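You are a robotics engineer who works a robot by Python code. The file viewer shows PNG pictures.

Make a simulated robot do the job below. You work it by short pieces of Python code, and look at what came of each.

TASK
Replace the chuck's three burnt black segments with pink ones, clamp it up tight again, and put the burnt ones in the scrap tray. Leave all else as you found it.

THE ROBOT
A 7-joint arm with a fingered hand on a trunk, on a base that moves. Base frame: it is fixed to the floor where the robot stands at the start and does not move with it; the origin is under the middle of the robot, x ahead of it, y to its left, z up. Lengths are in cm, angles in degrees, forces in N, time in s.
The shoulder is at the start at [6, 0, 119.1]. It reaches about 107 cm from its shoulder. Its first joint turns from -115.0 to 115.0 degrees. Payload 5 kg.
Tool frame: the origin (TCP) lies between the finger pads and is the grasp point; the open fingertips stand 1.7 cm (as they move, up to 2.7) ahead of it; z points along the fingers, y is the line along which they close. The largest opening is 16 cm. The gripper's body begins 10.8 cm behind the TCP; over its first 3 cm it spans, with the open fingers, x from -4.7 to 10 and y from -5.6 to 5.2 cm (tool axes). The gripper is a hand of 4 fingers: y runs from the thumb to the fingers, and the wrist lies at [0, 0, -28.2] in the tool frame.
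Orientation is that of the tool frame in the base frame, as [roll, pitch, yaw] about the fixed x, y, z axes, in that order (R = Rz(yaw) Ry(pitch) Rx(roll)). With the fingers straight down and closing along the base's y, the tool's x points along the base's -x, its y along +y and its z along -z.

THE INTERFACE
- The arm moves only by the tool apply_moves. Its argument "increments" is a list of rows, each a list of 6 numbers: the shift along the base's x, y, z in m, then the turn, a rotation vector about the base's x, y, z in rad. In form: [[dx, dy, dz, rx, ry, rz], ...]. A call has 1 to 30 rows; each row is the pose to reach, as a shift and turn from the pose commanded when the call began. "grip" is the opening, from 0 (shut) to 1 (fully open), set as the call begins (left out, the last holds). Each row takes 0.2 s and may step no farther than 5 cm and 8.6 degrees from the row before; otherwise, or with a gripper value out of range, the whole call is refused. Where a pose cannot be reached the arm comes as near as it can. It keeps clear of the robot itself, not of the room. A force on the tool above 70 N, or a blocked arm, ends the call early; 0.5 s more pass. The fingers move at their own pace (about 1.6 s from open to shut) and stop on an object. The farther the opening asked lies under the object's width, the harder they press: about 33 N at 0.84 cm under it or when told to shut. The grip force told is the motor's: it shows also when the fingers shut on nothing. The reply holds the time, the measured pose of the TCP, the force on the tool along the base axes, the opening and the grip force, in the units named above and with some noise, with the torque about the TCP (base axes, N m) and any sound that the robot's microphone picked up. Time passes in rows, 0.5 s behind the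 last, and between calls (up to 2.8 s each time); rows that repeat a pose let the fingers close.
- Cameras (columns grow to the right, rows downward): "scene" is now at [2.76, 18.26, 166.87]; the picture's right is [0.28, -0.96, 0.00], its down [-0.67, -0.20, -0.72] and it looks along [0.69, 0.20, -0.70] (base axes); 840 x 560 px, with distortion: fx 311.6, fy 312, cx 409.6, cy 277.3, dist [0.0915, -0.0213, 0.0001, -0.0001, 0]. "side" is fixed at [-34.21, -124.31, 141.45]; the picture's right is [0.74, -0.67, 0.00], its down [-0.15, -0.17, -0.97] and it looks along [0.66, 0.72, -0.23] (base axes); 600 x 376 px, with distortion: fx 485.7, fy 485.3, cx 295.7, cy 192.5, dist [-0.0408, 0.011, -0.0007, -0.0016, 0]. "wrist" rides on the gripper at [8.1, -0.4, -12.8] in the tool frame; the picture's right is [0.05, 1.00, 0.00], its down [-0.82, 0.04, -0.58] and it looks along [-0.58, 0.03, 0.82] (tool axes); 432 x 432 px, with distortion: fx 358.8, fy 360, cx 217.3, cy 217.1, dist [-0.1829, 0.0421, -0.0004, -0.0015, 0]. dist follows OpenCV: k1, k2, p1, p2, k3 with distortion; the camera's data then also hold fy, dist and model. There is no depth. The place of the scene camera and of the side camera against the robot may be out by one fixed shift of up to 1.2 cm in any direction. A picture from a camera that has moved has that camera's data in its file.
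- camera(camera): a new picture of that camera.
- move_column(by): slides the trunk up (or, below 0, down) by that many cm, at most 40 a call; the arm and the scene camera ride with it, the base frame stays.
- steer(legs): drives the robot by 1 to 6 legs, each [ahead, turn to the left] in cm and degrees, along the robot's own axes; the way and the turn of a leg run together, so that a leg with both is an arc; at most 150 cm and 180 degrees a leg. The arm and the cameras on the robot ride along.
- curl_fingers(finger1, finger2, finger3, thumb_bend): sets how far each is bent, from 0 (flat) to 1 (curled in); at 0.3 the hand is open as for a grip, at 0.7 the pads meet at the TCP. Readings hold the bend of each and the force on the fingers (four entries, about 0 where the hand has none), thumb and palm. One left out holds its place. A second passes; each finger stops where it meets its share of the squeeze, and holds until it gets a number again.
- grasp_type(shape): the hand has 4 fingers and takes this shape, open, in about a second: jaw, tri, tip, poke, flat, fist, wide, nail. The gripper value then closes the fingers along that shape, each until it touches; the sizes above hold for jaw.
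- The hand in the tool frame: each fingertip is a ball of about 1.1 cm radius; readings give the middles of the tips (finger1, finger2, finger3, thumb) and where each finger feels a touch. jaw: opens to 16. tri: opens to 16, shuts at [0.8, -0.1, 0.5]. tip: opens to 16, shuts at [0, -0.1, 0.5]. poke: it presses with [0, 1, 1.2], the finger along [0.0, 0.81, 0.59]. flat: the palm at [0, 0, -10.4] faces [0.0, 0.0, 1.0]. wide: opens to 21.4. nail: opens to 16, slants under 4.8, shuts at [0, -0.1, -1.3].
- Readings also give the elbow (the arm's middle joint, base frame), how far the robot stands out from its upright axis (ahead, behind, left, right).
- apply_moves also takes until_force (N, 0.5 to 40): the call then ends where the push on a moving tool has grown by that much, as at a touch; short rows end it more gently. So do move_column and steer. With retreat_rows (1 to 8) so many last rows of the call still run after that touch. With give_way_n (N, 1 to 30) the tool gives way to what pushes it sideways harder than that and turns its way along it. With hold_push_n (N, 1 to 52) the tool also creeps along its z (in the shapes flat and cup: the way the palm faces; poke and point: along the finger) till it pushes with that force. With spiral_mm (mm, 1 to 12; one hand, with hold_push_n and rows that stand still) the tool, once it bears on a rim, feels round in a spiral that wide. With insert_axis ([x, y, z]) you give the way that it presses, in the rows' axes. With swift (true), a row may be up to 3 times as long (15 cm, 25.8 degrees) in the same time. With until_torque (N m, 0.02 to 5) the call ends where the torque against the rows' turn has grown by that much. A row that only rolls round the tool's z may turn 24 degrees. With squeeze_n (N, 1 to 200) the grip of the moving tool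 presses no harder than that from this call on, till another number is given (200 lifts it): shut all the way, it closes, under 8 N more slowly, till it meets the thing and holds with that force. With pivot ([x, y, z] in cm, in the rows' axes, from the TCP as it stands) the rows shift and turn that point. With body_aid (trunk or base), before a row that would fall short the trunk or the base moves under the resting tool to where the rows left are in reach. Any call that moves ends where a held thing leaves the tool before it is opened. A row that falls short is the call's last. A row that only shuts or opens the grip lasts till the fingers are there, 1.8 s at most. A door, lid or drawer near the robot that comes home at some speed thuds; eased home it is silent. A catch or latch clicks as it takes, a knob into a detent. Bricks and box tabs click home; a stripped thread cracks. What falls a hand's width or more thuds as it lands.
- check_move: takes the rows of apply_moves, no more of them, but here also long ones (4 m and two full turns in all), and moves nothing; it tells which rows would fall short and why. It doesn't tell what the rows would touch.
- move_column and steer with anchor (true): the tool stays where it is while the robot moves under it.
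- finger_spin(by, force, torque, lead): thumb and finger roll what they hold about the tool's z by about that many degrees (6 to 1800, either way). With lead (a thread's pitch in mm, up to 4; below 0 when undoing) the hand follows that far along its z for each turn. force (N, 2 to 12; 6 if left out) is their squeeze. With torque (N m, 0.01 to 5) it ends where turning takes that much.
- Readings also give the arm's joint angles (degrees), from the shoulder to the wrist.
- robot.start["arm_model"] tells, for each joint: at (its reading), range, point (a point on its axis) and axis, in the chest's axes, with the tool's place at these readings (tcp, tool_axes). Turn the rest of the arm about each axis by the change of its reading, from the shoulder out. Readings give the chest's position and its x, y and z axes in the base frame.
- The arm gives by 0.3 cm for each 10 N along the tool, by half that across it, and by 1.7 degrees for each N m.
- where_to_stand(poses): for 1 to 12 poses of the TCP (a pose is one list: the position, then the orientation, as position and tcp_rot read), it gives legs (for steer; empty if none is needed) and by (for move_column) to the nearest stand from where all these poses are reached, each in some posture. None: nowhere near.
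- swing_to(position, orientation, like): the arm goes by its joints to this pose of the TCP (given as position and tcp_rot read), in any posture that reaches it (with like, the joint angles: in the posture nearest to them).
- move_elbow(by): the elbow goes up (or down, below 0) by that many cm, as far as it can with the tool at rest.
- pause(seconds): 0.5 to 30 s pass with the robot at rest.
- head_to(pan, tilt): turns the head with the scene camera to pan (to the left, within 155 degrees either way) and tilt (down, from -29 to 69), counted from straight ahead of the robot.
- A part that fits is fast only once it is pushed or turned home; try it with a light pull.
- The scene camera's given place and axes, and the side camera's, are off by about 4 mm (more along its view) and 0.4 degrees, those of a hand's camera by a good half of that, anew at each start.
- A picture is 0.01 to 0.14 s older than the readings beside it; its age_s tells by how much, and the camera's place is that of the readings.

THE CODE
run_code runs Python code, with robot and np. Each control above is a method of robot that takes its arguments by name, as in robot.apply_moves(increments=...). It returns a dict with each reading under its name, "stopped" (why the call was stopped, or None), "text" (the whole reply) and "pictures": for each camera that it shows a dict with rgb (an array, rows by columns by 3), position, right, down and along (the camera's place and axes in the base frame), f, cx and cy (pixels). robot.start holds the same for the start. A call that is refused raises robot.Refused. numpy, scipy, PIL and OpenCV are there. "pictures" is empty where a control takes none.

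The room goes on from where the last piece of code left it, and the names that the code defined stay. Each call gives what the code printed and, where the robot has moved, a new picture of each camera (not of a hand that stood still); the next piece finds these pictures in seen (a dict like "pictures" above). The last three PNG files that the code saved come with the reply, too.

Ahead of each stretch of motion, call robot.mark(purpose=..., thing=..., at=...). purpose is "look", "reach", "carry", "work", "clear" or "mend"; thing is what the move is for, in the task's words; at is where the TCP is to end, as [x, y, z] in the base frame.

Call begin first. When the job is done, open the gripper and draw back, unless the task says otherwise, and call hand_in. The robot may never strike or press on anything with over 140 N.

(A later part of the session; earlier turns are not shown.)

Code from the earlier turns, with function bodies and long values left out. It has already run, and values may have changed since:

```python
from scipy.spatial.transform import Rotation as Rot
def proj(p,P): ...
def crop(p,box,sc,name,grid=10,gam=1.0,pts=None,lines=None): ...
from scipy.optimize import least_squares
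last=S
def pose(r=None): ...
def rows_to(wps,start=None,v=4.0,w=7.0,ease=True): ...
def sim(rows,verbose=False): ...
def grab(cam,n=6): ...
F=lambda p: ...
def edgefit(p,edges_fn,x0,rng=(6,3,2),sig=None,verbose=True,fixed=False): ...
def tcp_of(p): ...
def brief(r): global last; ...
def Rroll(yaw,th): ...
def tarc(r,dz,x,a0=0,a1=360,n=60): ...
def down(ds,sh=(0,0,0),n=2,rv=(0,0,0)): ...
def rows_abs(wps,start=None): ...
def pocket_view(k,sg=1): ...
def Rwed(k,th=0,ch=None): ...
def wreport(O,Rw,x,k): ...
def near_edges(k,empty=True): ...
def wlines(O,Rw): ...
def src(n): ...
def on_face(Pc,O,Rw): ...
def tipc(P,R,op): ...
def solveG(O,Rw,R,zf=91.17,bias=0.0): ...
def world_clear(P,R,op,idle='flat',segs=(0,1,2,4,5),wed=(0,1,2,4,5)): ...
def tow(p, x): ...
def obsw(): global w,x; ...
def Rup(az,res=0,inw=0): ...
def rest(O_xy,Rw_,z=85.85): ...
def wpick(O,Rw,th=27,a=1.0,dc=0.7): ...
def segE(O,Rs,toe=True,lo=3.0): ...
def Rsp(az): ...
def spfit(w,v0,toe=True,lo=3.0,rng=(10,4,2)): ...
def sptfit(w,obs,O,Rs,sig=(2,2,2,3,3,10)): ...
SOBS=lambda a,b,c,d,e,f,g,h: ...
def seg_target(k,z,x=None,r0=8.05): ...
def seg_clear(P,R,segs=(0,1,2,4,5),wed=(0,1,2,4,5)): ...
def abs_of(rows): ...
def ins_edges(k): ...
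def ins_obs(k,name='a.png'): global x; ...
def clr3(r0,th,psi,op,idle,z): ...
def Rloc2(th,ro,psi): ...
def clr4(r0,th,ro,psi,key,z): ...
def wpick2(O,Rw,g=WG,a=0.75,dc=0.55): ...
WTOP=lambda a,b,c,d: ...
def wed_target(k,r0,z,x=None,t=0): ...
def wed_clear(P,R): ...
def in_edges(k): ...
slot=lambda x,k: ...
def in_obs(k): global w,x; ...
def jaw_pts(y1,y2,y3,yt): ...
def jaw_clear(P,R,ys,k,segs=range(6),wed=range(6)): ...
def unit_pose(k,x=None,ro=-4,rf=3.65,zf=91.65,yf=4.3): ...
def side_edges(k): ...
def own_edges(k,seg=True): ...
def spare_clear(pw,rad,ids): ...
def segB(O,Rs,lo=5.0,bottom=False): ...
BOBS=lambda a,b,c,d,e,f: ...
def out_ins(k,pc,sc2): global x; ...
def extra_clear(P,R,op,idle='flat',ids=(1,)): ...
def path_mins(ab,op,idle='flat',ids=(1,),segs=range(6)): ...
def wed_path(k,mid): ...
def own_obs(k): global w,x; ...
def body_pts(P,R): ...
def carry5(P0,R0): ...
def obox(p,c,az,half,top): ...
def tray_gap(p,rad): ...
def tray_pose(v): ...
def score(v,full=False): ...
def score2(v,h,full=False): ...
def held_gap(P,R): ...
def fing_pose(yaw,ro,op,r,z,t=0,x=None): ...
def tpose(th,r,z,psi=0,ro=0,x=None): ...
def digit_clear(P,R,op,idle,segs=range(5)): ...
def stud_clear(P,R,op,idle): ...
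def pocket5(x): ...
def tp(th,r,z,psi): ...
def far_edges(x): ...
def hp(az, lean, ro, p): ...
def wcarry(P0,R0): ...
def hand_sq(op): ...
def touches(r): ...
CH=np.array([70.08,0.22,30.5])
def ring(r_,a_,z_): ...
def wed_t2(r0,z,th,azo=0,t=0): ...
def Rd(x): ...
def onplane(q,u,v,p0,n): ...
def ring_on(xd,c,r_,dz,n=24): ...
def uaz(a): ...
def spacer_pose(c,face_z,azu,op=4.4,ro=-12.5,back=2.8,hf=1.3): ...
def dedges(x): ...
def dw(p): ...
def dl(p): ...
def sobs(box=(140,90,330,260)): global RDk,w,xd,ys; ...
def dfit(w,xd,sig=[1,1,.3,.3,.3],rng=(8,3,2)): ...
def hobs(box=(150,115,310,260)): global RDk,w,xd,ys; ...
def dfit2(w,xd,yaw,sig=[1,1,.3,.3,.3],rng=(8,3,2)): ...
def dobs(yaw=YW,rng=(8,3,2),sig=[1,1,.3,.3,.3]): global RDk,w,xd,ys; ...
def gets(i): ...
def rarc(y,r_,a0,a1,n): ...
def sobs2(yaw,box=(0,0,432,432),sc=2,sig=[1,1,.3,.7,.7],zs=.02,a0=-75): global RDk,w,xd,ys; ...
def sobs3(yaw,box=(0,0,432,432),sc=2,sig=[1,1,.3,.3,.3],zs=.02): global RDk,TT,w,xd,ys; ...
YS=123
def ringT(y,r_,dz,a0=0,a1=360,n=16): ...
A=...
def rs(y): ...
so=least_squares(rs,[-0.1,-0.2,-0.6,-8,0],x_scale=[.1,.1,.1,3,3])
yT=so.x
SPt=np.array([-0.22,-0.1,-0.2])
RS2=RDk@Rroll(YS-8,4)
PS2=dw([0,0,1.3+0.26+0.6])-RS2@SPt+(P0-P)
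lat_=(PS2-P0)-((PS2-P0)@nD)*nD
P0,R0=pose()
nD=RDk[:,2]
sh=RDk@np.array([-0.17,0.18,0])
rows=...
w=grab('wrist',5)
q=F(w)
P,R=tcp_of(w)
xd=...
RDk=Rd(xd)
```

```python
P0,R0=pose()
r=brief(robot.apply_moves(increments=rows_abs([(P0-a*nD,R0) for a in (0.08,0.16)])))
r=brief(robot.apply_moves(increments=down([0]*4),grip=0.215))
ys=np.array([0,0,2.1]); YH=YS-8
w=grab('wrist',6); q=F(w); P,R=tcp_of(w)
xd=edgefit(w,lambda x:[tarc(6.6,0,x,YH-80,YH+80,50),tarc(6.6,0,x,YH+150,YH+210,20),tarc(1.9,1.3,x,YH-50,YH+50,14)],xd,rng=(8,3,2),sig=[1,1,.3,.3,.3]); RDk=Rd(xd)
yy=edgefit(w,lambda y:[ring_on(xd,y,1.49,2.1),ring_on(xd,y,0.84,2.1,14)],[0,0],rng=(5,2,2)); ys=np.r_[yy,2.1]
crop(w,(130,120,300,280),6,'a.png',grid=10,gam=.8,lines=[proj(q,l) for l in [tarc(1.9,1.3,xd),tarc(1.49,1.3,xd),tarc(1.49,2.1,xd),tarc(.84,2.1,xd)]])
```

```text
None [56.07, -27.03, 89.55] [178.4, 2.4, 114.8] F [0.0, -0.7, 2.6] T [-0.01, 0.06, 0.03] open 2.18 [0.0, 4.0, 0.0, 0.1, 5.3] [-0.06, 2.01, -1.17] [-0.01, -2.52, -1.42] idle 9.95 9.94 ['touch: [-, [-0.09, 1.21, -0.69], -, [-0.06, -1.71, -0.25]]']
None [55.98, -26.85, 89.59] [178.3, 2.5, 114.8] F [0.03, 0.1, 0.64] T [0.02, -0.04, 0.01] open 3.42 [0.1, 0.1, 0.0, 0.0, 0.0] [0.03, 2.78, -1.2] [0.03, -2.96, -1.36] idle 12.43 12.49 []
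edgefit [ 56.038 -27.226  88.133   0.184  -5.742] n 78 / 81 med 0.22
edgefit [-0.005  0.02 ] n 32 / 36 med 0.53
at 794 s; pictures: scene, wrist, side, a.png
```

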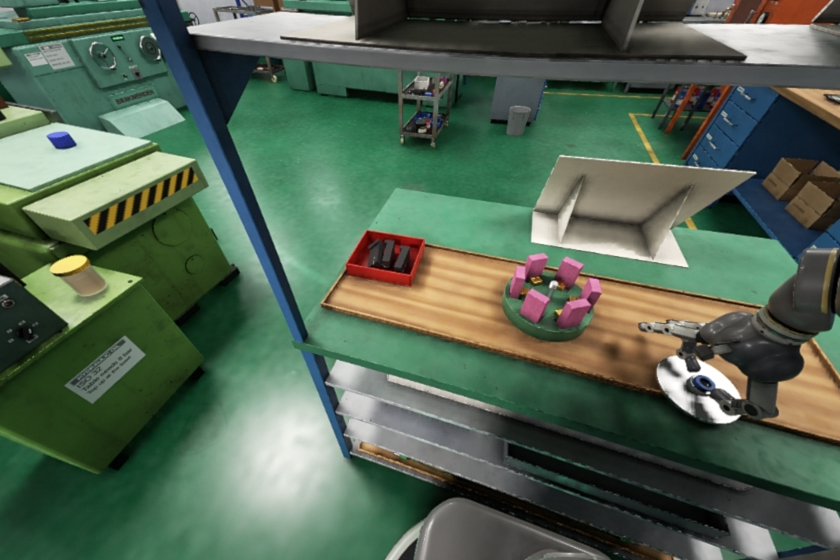

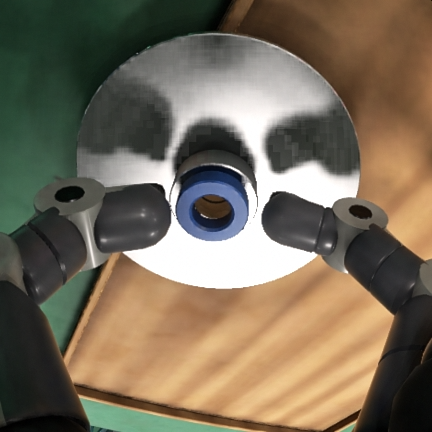

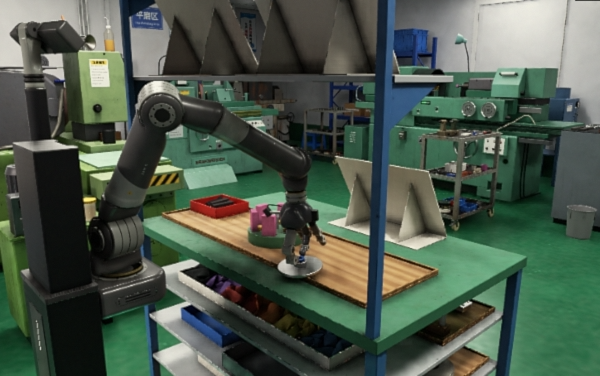

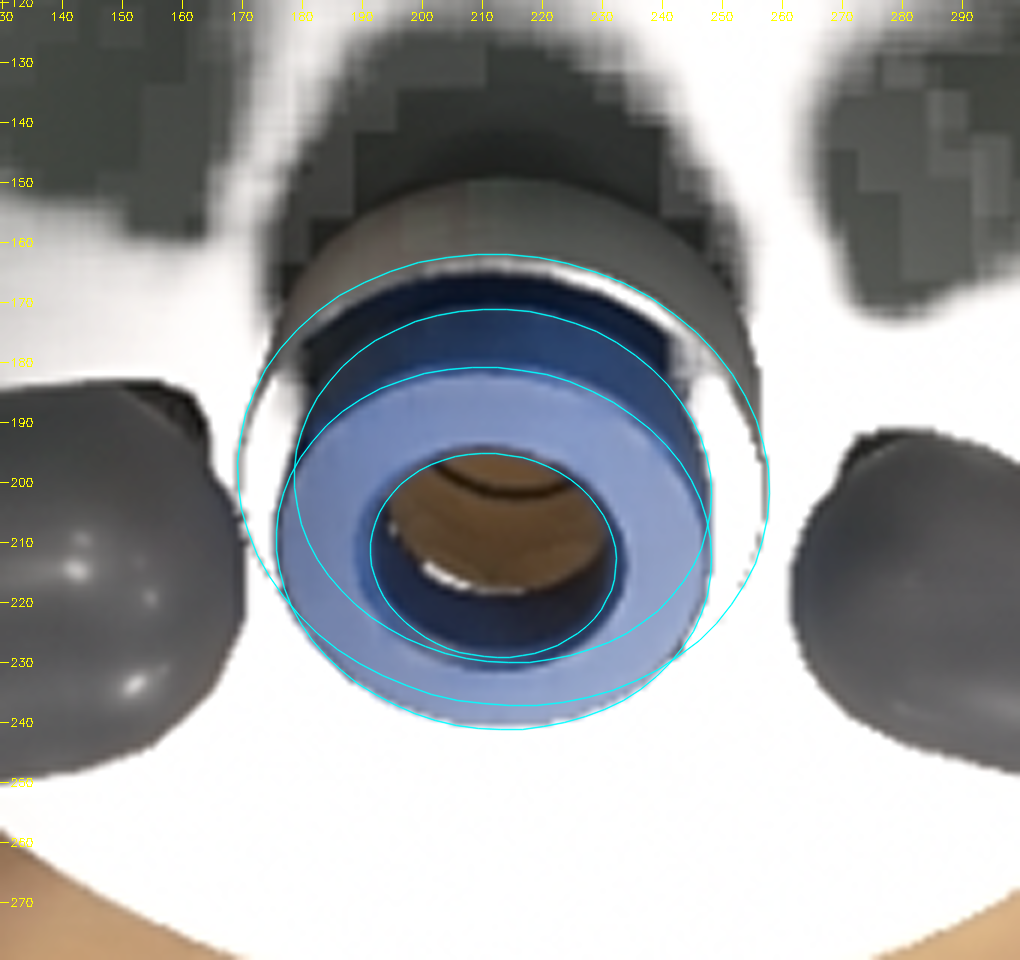

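```python
YW=90.5; fd=uaz(YW-90); nD=RDk[:,2]
Rrel=Rroll(YW,12.0); RGd=RDk@Rrel
th_o=np.array([0,-5.91,0.38]); fi_o=np.array([0,5.79,0.57])
PGd=dw(np.r_[-3.5*fd[:2],1.43])-RGd@th_o
print('thumb',dl(PGd+RGd@th_o).round(2),'finger',dl(PGd+RGd@fi_o).round(2),'closed',dl(PGd+RGd@[0,-5.27,.39]).round(2),dl(PGd+RGd@[0,5.06,.62]).round(2),'idle',(PGd+RGd@[3,9.8,.4]).round(2))
P0,R0=pose()
robot.mark(purpose='reach',thing='clamp disc',at=[float(a) for a in PGd])
rows=rows_to([(P0+1.4*nD,R0),(PGd+nD*3.9,RGd)],v=1.2,w=7); sim(rows)
print([ (dl(a[0]+a[1]@[0,2.78,-1.2]).round(1)[2],dl(a[0]+a[1]@[0,-2.96,-1.36]).round(1)[2]) for a in abs_of(rows)])
r=brief(robot.apply_moves(increments=rows,squeeze_n=200))
r=brief(robot.grasp_type(shape='tip'))
rows=rows_to([(PGd+nD*2.0,RGd)],v=0.8)
r=brief(robot.apply_moves(increments=rows+[rows[-1]],grip=0.585))
def dobs(yaw=YW,rng=(8,3,2),sig=[1,1,.3,.3,.3],box=(0,0,432,432),sc=2):
    global w,ys,xd,RDk,TT,DT
    w=grab('wrist',5); q=F(w); P,R=tcp_of(w)
    xd=dfit2(w,xd,yaw,rng=rng,sig=sig); RDk=Rd(xd)
    ys=np.r_[edgefit(w,lambda y:[ring_on(xd,y,1.49,2.1),ring_on(xd,y,0.84,2.1,14)],ys[:2],rng=(5,2,2),verbose=False),2.1]
    loc_=lambda p:(Rot.from_euler('z',-yaw,degrees=True).as_matrix()@dl(p)).round(2)
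    TT=[loc_(P+R@np.array(last['fingertips'][i])) for i in(1,3)]; DT=R.T@(xd[:3]-P)
    print('ring',ys.round(2),'tips(yaw frame)',TT,'disc in tool',DT.round(2),'normal in tool',(R.T@RDk[:,2]).round(3))
    crop(w,box,sc,'a.png',grid=50,gam=.8,lines=[proj(q,l) for l in [tarc(6.6,0,xd),tarc(1.9,1.3,xd),ring_on(xd,ys,1.49,ys[2]),ring_on(xd,ys,.84,ys[2])]])
dobs()
```

```text
thumb [-3.5  -0.03  1.43] finger [ 7.9   0.07 -1.19] closed [-2.88 -0.03  1.29] [ 7.18  0.06 -1.09] idle [ 68.   -24.12  87.48]
n 7 end q [ 65.  28.  47.  95. -49.  86. -38.] max err 0.0 min shelf gap 8.7
[(np.float64(2.9), np.float64(3.4)), (np.float64(3.7), np.float64(4.2)), (np.float64(4.1), np.float64(4.8)), (np.float64(4.4), np.float64(5.3)), (np.float64(4.7), np.float64(5.9)), (np.float64(5.0), np.float64(6.2)), (np.float64(5.1), np.float64(6.4))]
None [57.97, -27.21, 92.66] [-173.3, -0.1, 90.4] F [0.4, 0.3, -0.2] T [0.03, 0.04, -0.01] open 3.42 [0.0, 0.0, 0.0, 0.0, 0.0] [0.03, 2.78, -1.2] [0.03, -2.96, -1.36] idle 12.43 12.38 []
None [57.97, -27.2, 92.66] [-173.3, -0.1, 90.5] F [-1.0, -0.3, 0.2] T [0.01, 0.0, -0.01] open 15.83 [0.1, 0.0, 0.0, 0.1, 0.1] [0.0, 8.73, 0.76] [0.04, -9.14, 0.53] idle 12.43 12.38 []
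None [58.2, -27.23, 90.96] [-173.7, -0.2, 90.5] F [0.1, -0.3, 0.0] T [-0.01, -0.02, -0.02] open 9.18 [0.0, 0.1, 0.0, 0.1, 0.0] [0.0, 5.15, 0.6] [0.04, -6.32, 0.5] idle 12.58 11.9 []
edgefit [ 56.152 -27.168  88.087   0.328  -5.865] n 67 / 71 med 0.29
ring [-0.13  0.02  2.1 ] tips(yaw frame) [array([-0.02, -7.05,  1.02]), array([0.02, 4.14, 3.52])] disc in tool [ 0.02 -1.53  3.07] normal in tool [-0.001 -0.209 -0.978]
at 798 s; pictures: scene, wrist, side, a.png
```

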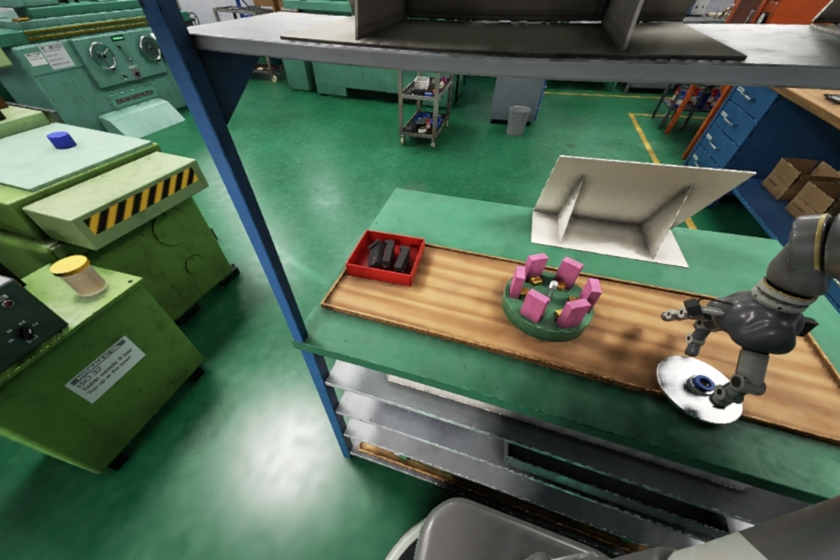

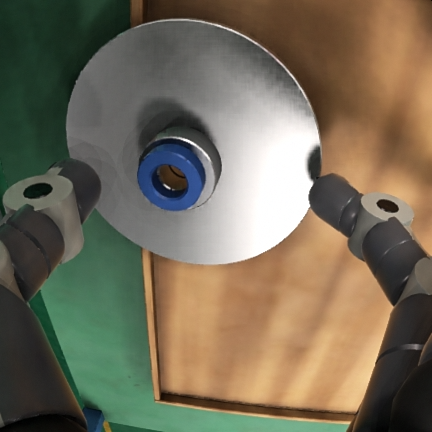

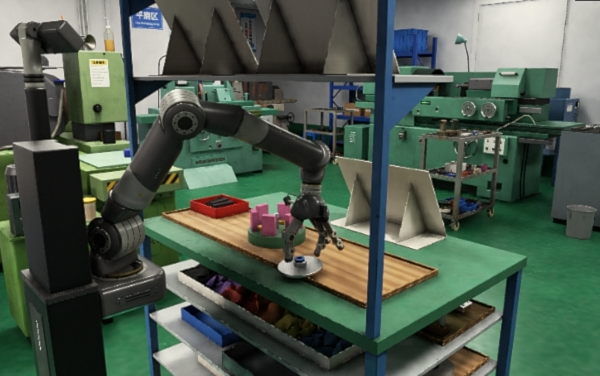

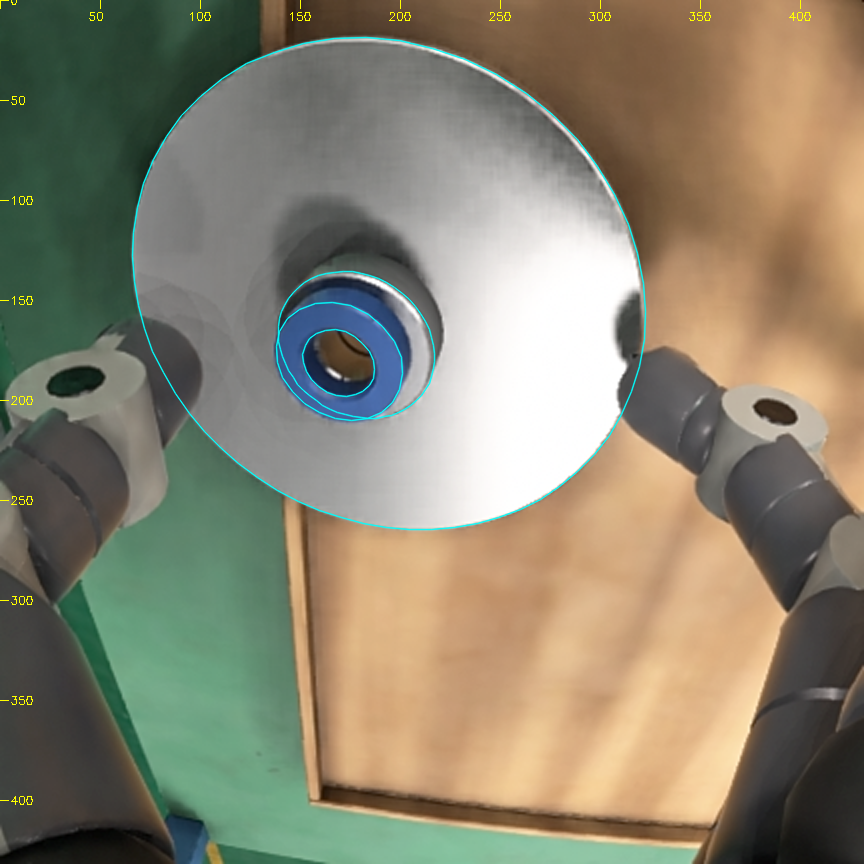

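```python
q=F(w)
crop(w,(125,115,235,225),9,'a.png',grid=10,gam=1.0)
crop(w,(125,115,235,225),9,'b.png',grid=10,gam=1.0,lines=[proj(q,l) for l in [tarc(1.9,1.3,xd),tarc(1.9,0,xd),tarc(1.49,1.3,xd),tarc(1.49,2.1,xd),tarc(.84,2.1,xd)]])
```

```text
at 798 s; pictures: a.png, b.png
```

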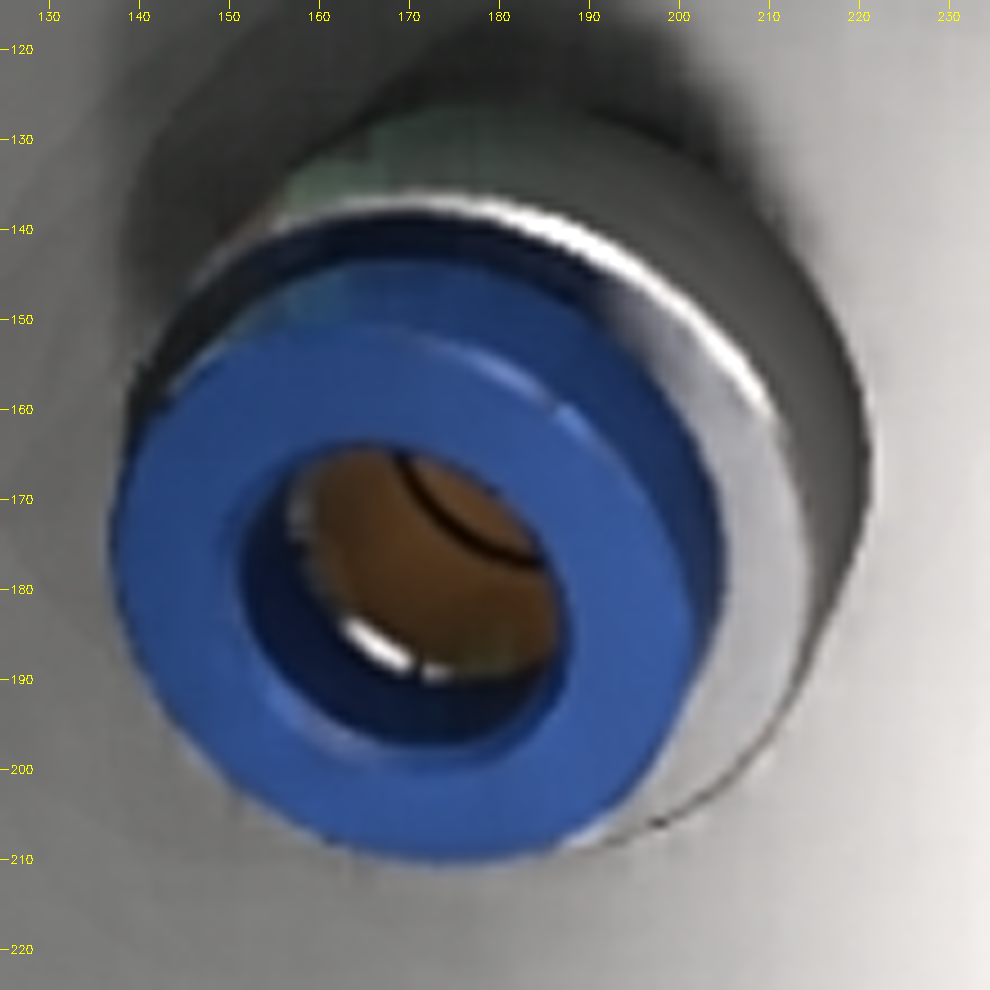

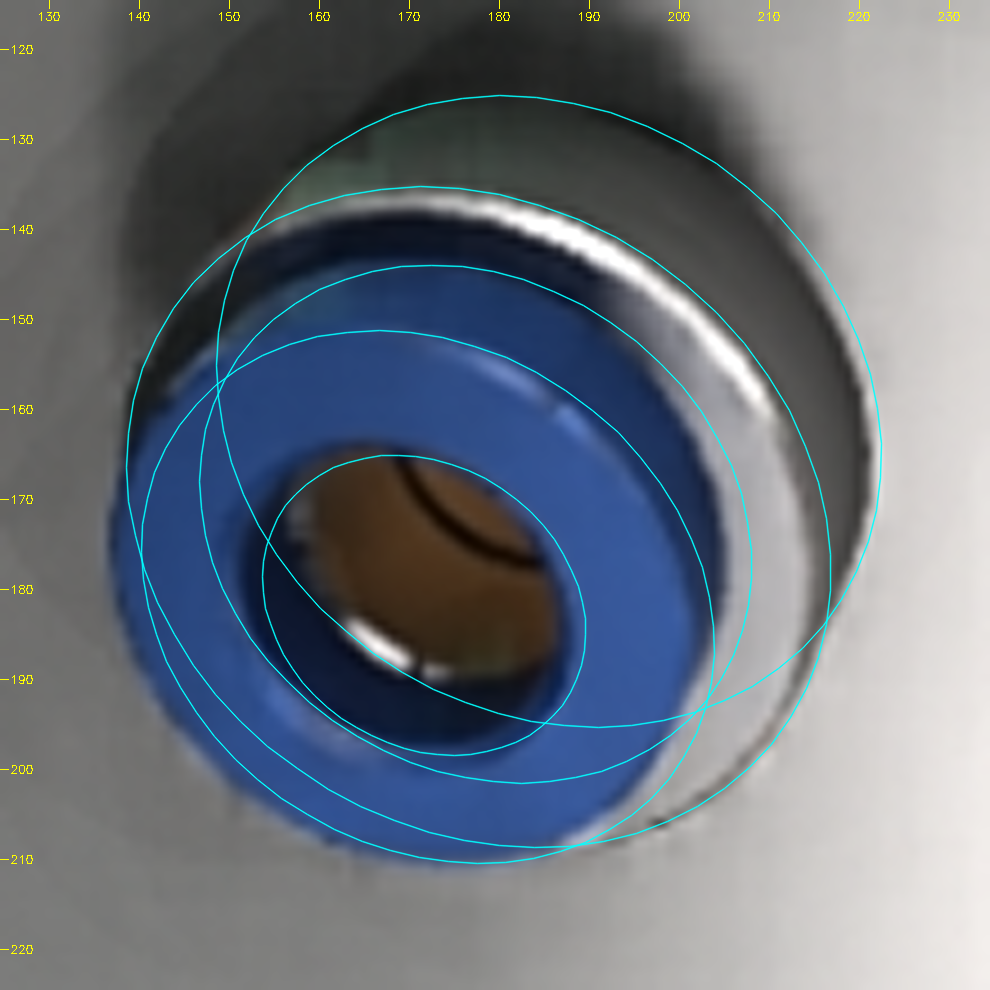

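```python
P,R=tcp_of(w); nD=RDk[:,2]; fdw=RDk@fd; exw=RDk@uaz(YW)
Ry=Rot.from_euler('z',-YW,degrees=True).as_matrix()
tt=Ry@dl(P+R@th_o); ff=Ry@dl(P+R@fi_o); print(tt.round(2),ff.round(2))
sh=(tt[1]-3.45)*fdw-(tt[0]+ff[0])/2*exw; h=tt[2]-1.45; print(sh,h)
rows=[[float(a) for a in np.r_[(sh*min(1,(i+1)/2)-nD*d)/100,0,0,0]] for i,d in enumerate([0.1,0.45,0.95,1.4,h-.35,h-.2,h-.08,h])]
r=brief(robot.apply_moves(increments=rows,until_force=2.5))
dobs()
```

```text
[-0.02  3.72  3.55] [-0.02 -7.68  0.92]
[0.267 0.021 0.028] 2.0968098484718087
None [58.56, -27.19, 88.99] [-173.7, -0.2, 90.5] F [0.4, 0.0, -0.5] T [0.01, -0.01, -0.02] open 9.42 [0.1, 0.1, 0.1, 0.1, 0.1] [0.05, 5.72, 0.6] [0.02, -5.94, 0.48] idle 12.58 12.25 []
edgefit [ 55.965 -27.142  88.044   0.104  -6.18 ] n 69 / 71 med 0.24
ring [-0.04 -0.02  2.1 ] tips(yaw frame) [array([ 0.08, -7.96, -1.18]), array([0.05, 3.4 , 1.45])] disc in tool [-0.03 -2.31  1.16] normal in tool [ 0.003 -0.216 -0.976]
at 800 s; pictures: scene, wrist, side, a.png
```

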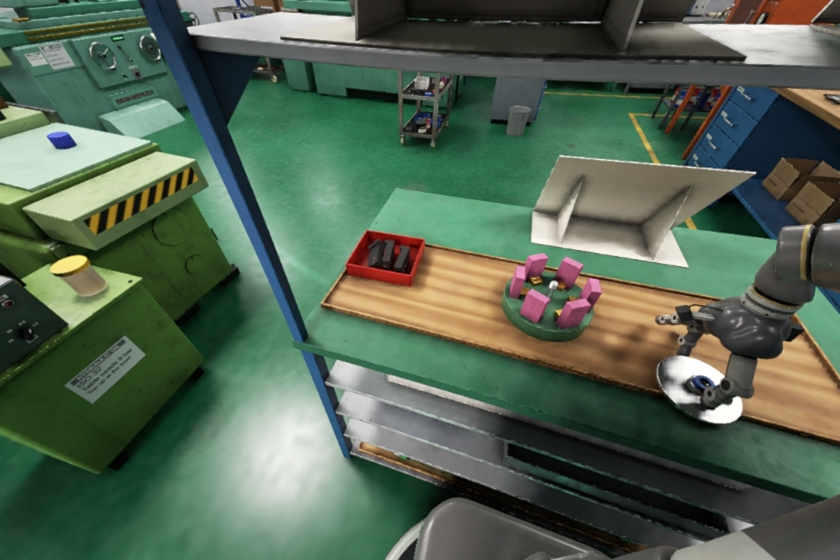

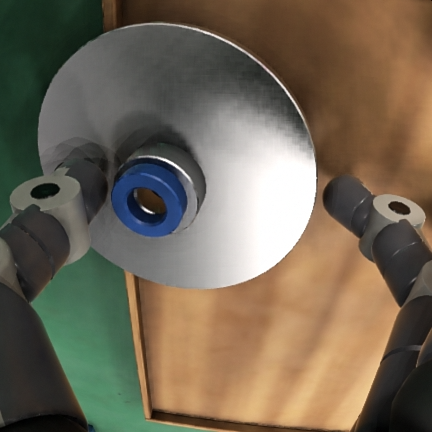

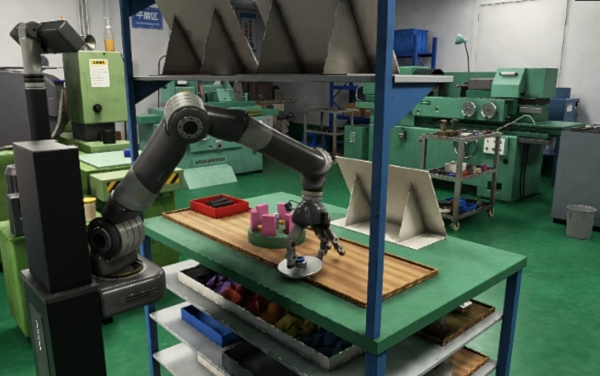

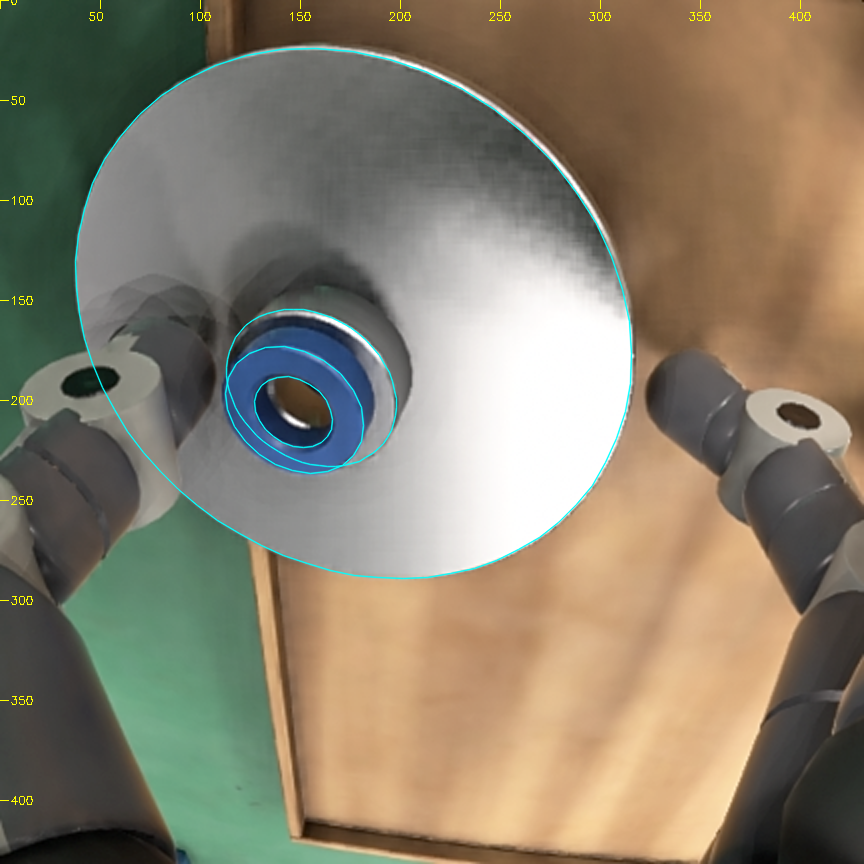

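```python
sh=-0.06*exw-0.03*fdw-0.03*nD
rows=[[float(a) for a in np.r_[sh*t/100,0,0,0]] for t in (.5,1,1,1,1,1)]
robot.mark(purpose='carry',thing='clamp disc with its spacer',at=[72.5,0.25,92.7])
r=brief(robot.apply_moves(increments=rows,grip=0.40,squeeze_n=200))
def nrm(r):
    T=touches(r); o=[]
    for i in (1,3):
        if T[i] is None: o.append(None); continue
        d=np.array(T[i])-np.array(r['fingertips'][i]); o.append(d.round(2))
    return o
print(nrm(r))
dobs()
```

```text
None [58.57, -27.24, 88.95] [-173.7, -0.3, 90.4] F [0.93, 0.69, -0.26] T [0.02, -0.02, -0.05] open 7.87 [0.0, 32.0, 0.0, 0.0, 32.4] [-0.01, 4.93, 0.64] [0.04, -5.37, 0.43] idle 9.79 10.27 ['touch: [-, [0.04, 4.22, 0.64], -, [-0.03, -4.51, 0.25]]']
[array([ 0.05, -0.71,  0.  ]), array([-0.07,  0.86, -0.18])]
edgefit [ 56.106 -27.135  87.968   0.177  -6.079] n 69 / 71 med 0.4
ring [-0.02 -0.03  2.1 ] tips(yaw frame) [array([-0.03, -7.2 , -1.08]), array([0.03, 2.82, 1.32])] disc in tool [ 0.01 -2.33  1.12] normal in tool [ 0.003 -0.213 -0.977]
at 802 s; pictures: scene, wrist, side, a.png
```

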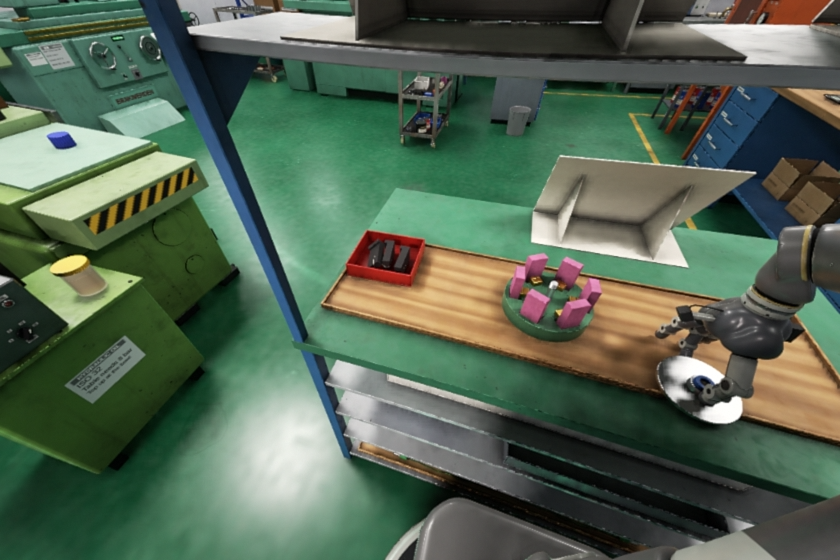

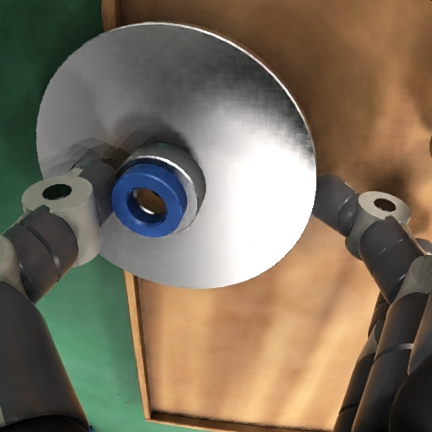

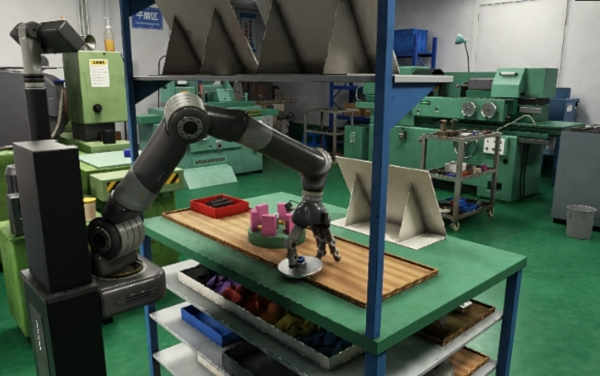

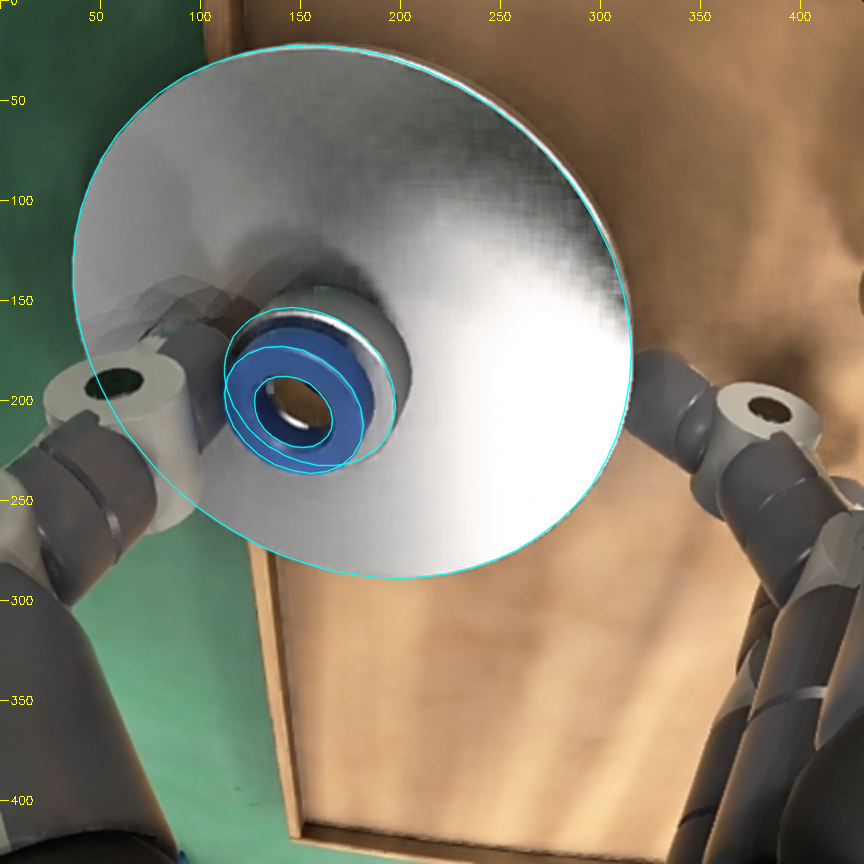

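```python
rows=[[0,0,d/100,0,0,0] for d in (0.12,0.25,0.4,0.55,0.72,0.9,0.9,0.9)]
r=brief(robot.apply_moves(increments=rows)); print(nrm(r))
xd[2]+=0.6
dobs(rng=(10,4,2),sig=[1,1,1,1,1])
```

```text
None [58.65, -27.39, 89.63] [-174.2, -0.3, 90.5] F [-0.27, 0.0, -9.99] T [0.02, -0.25, 0.0] open 7.82 [0.1, 30.0, 0.0, 0.0, 29.3] [-0.01, 4.93, 0.64] [-0.04, -5.24, 0.39] idle 9.53 10.27 ['touch: [-, [0.0, 4.26, 0.7], -, [-0.02, -4.39, 0.58]]']
[array([ 0.01, -0.67,  0.06]), array([0.02, 0.85, 0.19])]
edgefit [ 56.038 -27.156  88.323   0.672  -3.659] n 68 / 71 med 0.28
ring [-0.03 -0.01  2.1 ] tips(yaw frame) [array([ 0.02, -7.24, -0.49]), array([-0.01,  2.74,  1.43])] disc in tool [-0.03 -2.3   1.35] normal in tool [-0.007 -0.165 -0.986]
at 804 s; pictures: scene, wrist, side, a.png
```

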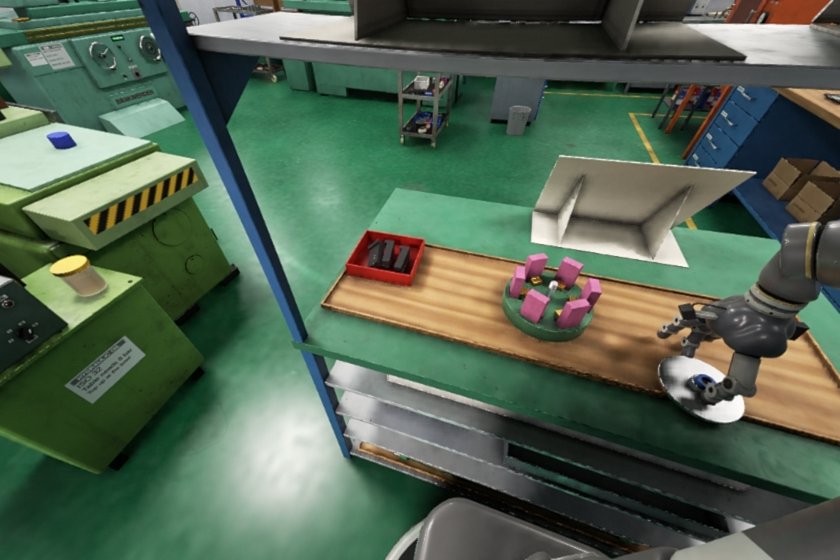

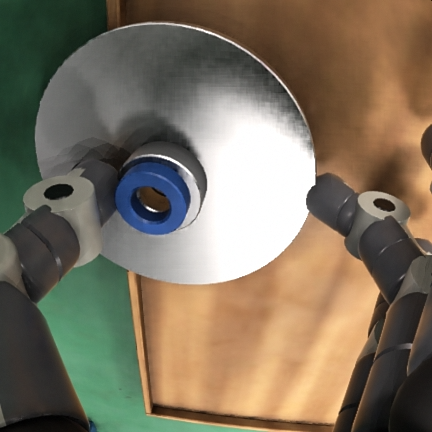

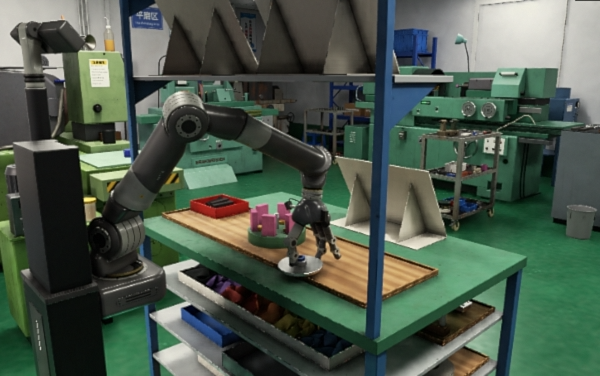

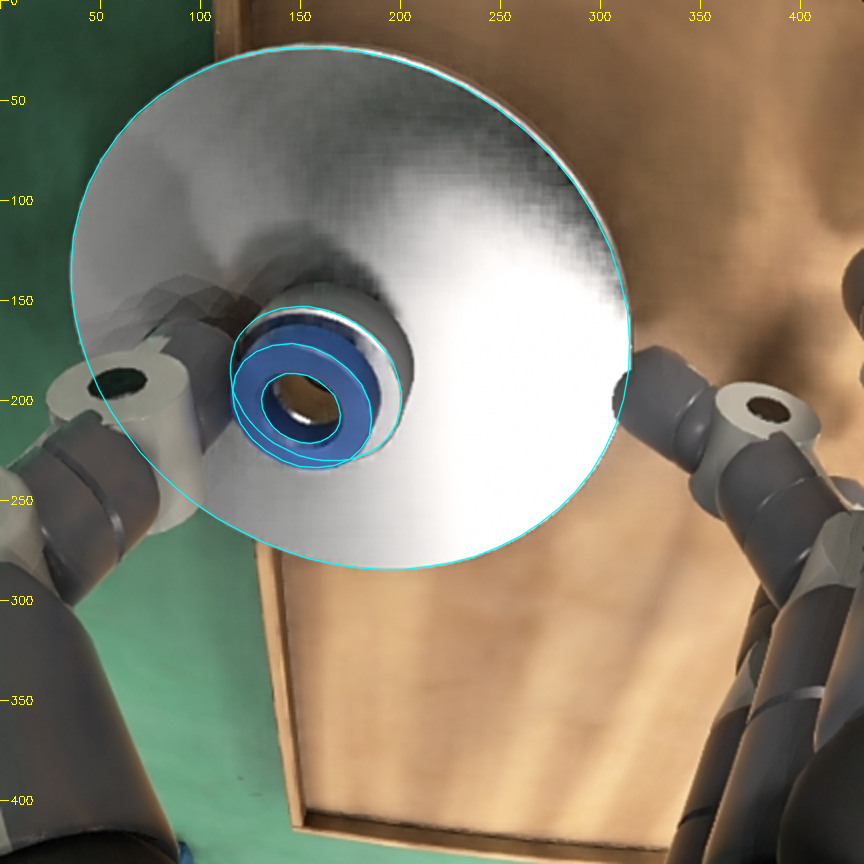

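```python
dobs(rng=(6,3,2),sig=[1,1,1,1,1])
r=brief(robot.pause(seconds=0.5)); print(nrm(r))
dobs(rng=(6,3,2),sig=[1,1,1,1,1],box=(260,140,380,260),sc=7)
```

```text
edgefit [ 56.037 -27.16   88.317   0.665  -3.592] n 67 / 71 med 0.32
ring [-0.03 -0.01  2.1 ] tips(yaw frame) [array([ 0.03, -7.25, -0.48]), array([-0.01,  2.74,  1.43])] disc in tool [-0.03 -2.3   1.36] normal in tool [-0.007 -0.164 -0.986]
None [58.65, -27.39, 89.62] [-174.2, -0.3, 90.5] F [-0.01, 0.37, -9.26] T [0.01, -0.23, 0.01] open 7.82 [0.0, 29.9, 0.1, 0.0, 29.3] [-0.01, 4.93, 0.64] [-0.04, -5.24, 0.39] idle 9.53 10.27 ['touch: [-, [0.01, 4.18, 0.7], -, [-0.01, -4.45, 0.52]]']
[array([ 0.02, -0.75,  0.06]), array([0.03, 0.79, 0.13])]
edgefit [ 56.041 -27.152  88.331   1.052  -3.561] n 69 / 71 med 0.27
ring [-0.03  0.    2.1 ] tips(yaw frame) [array([ 0.02, -7.24, -0.5 ]), array([-0.  ,  2.75,  1.41])] disc in tool [-0.02 -2.29  1.33] normal in tool [-0.014 -0.163 -0.986]
at 805 s; pictures: scene, wrist, side, a.png
```

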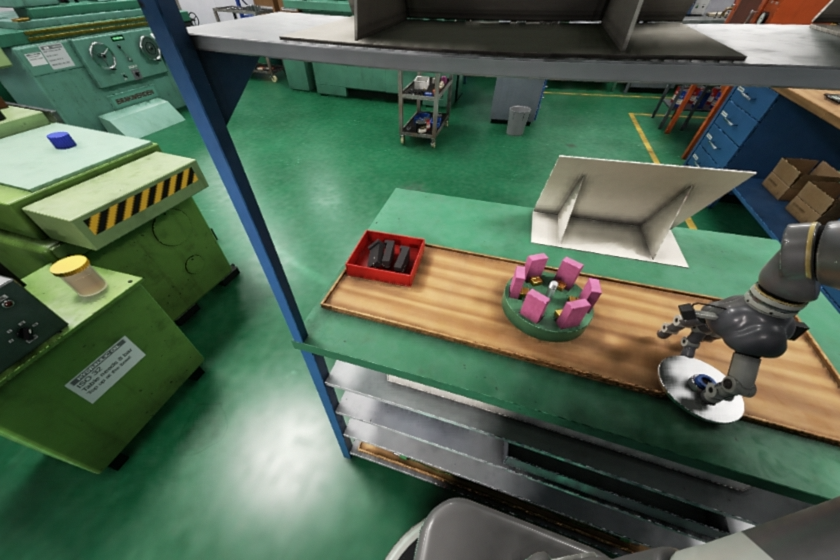

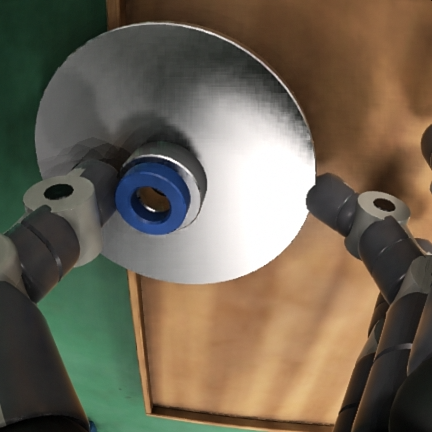

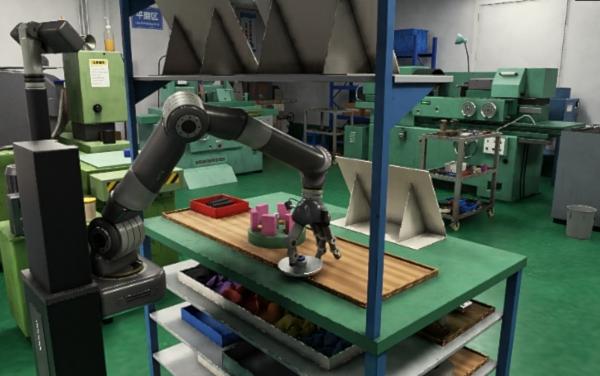

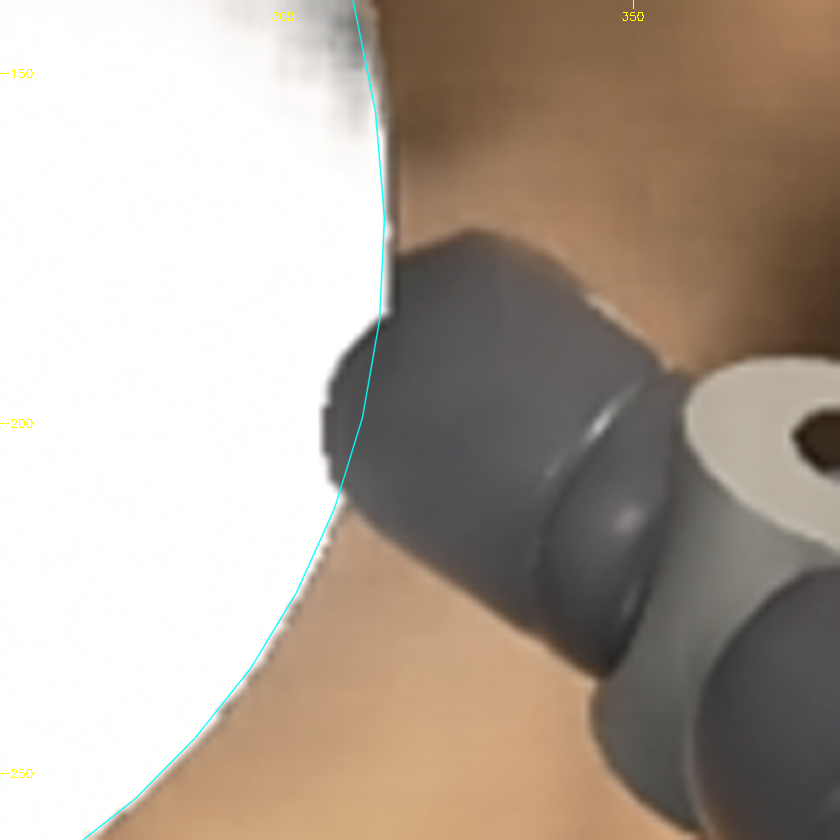

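```python
P,R=tcp_of(w); P0,R0=pose()
DT=np.array([-0.025,-2.295,1.35]); NT=np.array([-0.008,-0.164,-0.9864]); NT/=np.linalg.norm(NT)
def level(Rg):
    n=Rg@NT; ax=np.cross(n,[0,0,1]); return Rot.from_rotvec(ax).as_matrix()@Rg
RL=level(Rroll(90.55,9.4)); print(Rot.from_matrix(RL).as_euler('xyz',degrees=True))
PC=np.array([CH[0],CH[1],91.87])-RL@DT; print(PC)
Ptop=PC+[0,0,8.3]
wps=[(P0+[0.3,0.2,3.5],RL),(np.array([62.0,-21.5,99.0]),RL),(np.array([66.0,-14.5,Ptop[2]]),RL),(Ptop,RL)]
rows=rows_to(wps,v=1.7,w=2.0); sim(rows)
ab=abs_of(rows)
for a in ab:
    c=a[0]+a[1]@DT; wc=world_clear(a[0],a[1],7.85,'sq',segs=range(6),wed=range(6))
    print(a[0].round(1),'disc gap xy',round(np.hypot(c[0]-CH[0],c[1]-CH[1])-6.6-9.2,1),'z',round(c[2]-.77-96.95,1),wc['seg'],wc['stud'])
print([world_clear(PC+[0,0,h],RL,7.85,'sq',segs=range(6),wed=range(6))['seg'] for h in (0,1,2,3,4,5,6,7)],world_clear(PC,RL,7.85,'sq',segs=range(6),wed=range(6)))
```

```text
[-170.56     0.458   90.55 ]
[72.565  0.277 92.825]
n 24 end q [ 24.  39.  45.  65. -63. 116. -24.] max err 0.0 min shelf gap 5.1
[ 58.7 -27.4  90.2] disc gap xy 15.1 z -8.6 14.42 22.62
[ 58.8 -27.3  91.4] disc gap xy 15.0 z -7.3 14.31 22.53
[ 58.9 -27.2  93.1] disc gap xy 14.9 z -5.6 14.19 22.41
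[ 59.5 -26.1  94.2] disc gap xy 13.7 z -4.5 13.17 21.34
[ 60.1 -25.1  95.3] disc gap xy 12.4 z -3.4 12.12 20.27
[ 60.7 -24.   96.4] disc gap xy 11.2 z -2.2 11.06 19.21
[ 61.2 -22.9  97.6] disc gap xy 10.0 z -1.1 10.01 18.15
[ 61.8 -21.8  98.7] disc gap xy 8.8 z -0.0 8.95 17.13
[ 62.6 -20.5  99.3] disc gap xy 7.3 z 0.6 7.67 15.95
[ 63.4 -19.1  99.7] disc gap xy 5.7 z 1.0 6.32 14.73
[ 64.1 -17.7 100.1] disc gap xy 4.1 z 1.5 5.08 13.59
[ 64.9 -16.4 100.6] disc gap xy 2.5 z 1.9 4.08 12.56
[ 65.7 -15.  101. ] disc gap xy 0.9 z 2.3 3.47 11.65
[ 66.4 -13.5 101.1] disc gap xy -0.7 z 2.5 3.19 10.7
[ 67.1 -12.  101.1] disc gap xy -2.4 z 2.5 2.45 9.8
[ 67.8 -10.5 101.1] disc gap xy -4.0 z 2.5 1.39 9.07
[ 68.5  -9.  101.1] disc gap xy -5.7 z 2.5 1.12 8.56
[ 69.1  -7.4 101.1] disc gap xy -7.4 z 2.5 1.07 7.79
[ 69.8  -5.9 101.1] disc gap xy -9.0 z 2.5 1.04 6.99
[ 70.5  -4.4 101.1] disc gap xy -10.7 z 2.5 1.32 6.44
[ 71.2  -2.9 101.1] disc gap xy -12.3 z 2.5 1.67 6.19
[ 71.8  -1.4 101.1] disc gap xy -14.0 z 2.5 1.69 5.67
[ 72.3  -0.3 101.1] disc gap xy -15.2 z 2.5 1.85 5.34
[ 72.6   0.3 101.1] disc gap xy -15.8 z 2.5 2.06 5.25
[np.float64(0.45), np.float64(0.45), np.float64(0.45), np.float64(0.45), np.float64(0.45), np.float64(0.45), np.float64(0.51), np.float64(1.03)] {'seg': np.float64(0.45), 'wed': np.float64(1.37), 'stud': np.float64(0.7), 'body': np.float64(0.46), 'board': np.float64(3.81), 'disc': np.float64(21.35)}
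at 805 s; pictures: none, as the robot has not moved
```

```python
print([j['range'] for j in robot.start['arm_model']['joints']] if 'joints' in robot.start['arm_model'] else robot.start['arm_model'].keys())
chk=robot.check_move(increments=rows+rows_abs([(PC+[0,0,4],RL),(PC,RL)])); print(chk['text'][:200])
if chk['text'].startswith('every row'):
    robot.mark(purpose='carry',thing='clamp disc with its spacer, onto the stud',at=[float(a) for a in PC])
    r=brief(robot.apply_moves(increments=rows+[rows[-1]])); print(nrm(r),r['joint angles'])
    w=grab('wrist',6); q=F(w); P,R=tcp_of(w)
    xd=np.r_[P+R@DT,0,0]
    dobs(rng=(8,3,2),sig=[1,1,1,1,1])
    crop(grab('side',8),(235,160,330,250),10,'b.png')
    crop(grab('scene',5),(490,215,630,345),7,'c.png')
```

```text
dict_keys(['at', 'range', 'point', 'axis', 'slides', 'tcp', 'tool_axes'])
every row is in reach
fingertips at the last pose, as now bent (base frame): [[81.8, 3.4, 91.0], [77.2, 0.4, 91.6], [82.6, -2.6, 91.2], [67.2, 0.3, 93.6]]
stopped in row 4: the held thing left the tool; the commanded pose is now the measured one [58.81, -27.22, 91.62] [-172.5, 0.6, 90.6] F [0.4, -0.6, 0.1] T [-0.02, 0.0, -0.02] open 8.59 [0.1, 0.0, 0.0, 0.1, 0.0] [-0.01, 4.08, 0.58] [0.06, -4.42, 0.38] idle 12.3 11.91 []
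[None, None] [61.8, 30.2, 44.7, 93.5, -50.3, 86.8, -36.7]
edgefit [ 56.192 -27.187  91.086   0.448   0.9  ] n 16 / 71 med 0.27
ring [-0.16  0.05  2.1 ] tips(yaw frame) [array([-0.14, -6.48, -0.46]), array([-0.06,  1.94,  0.72])] disc in tool [ 0.13 -2.41  0.87] normal in tool [-0.017 -0.116 -0.993]
at 806 s; pictures: scene, wrist, side, a.png, b.png, c.png
```

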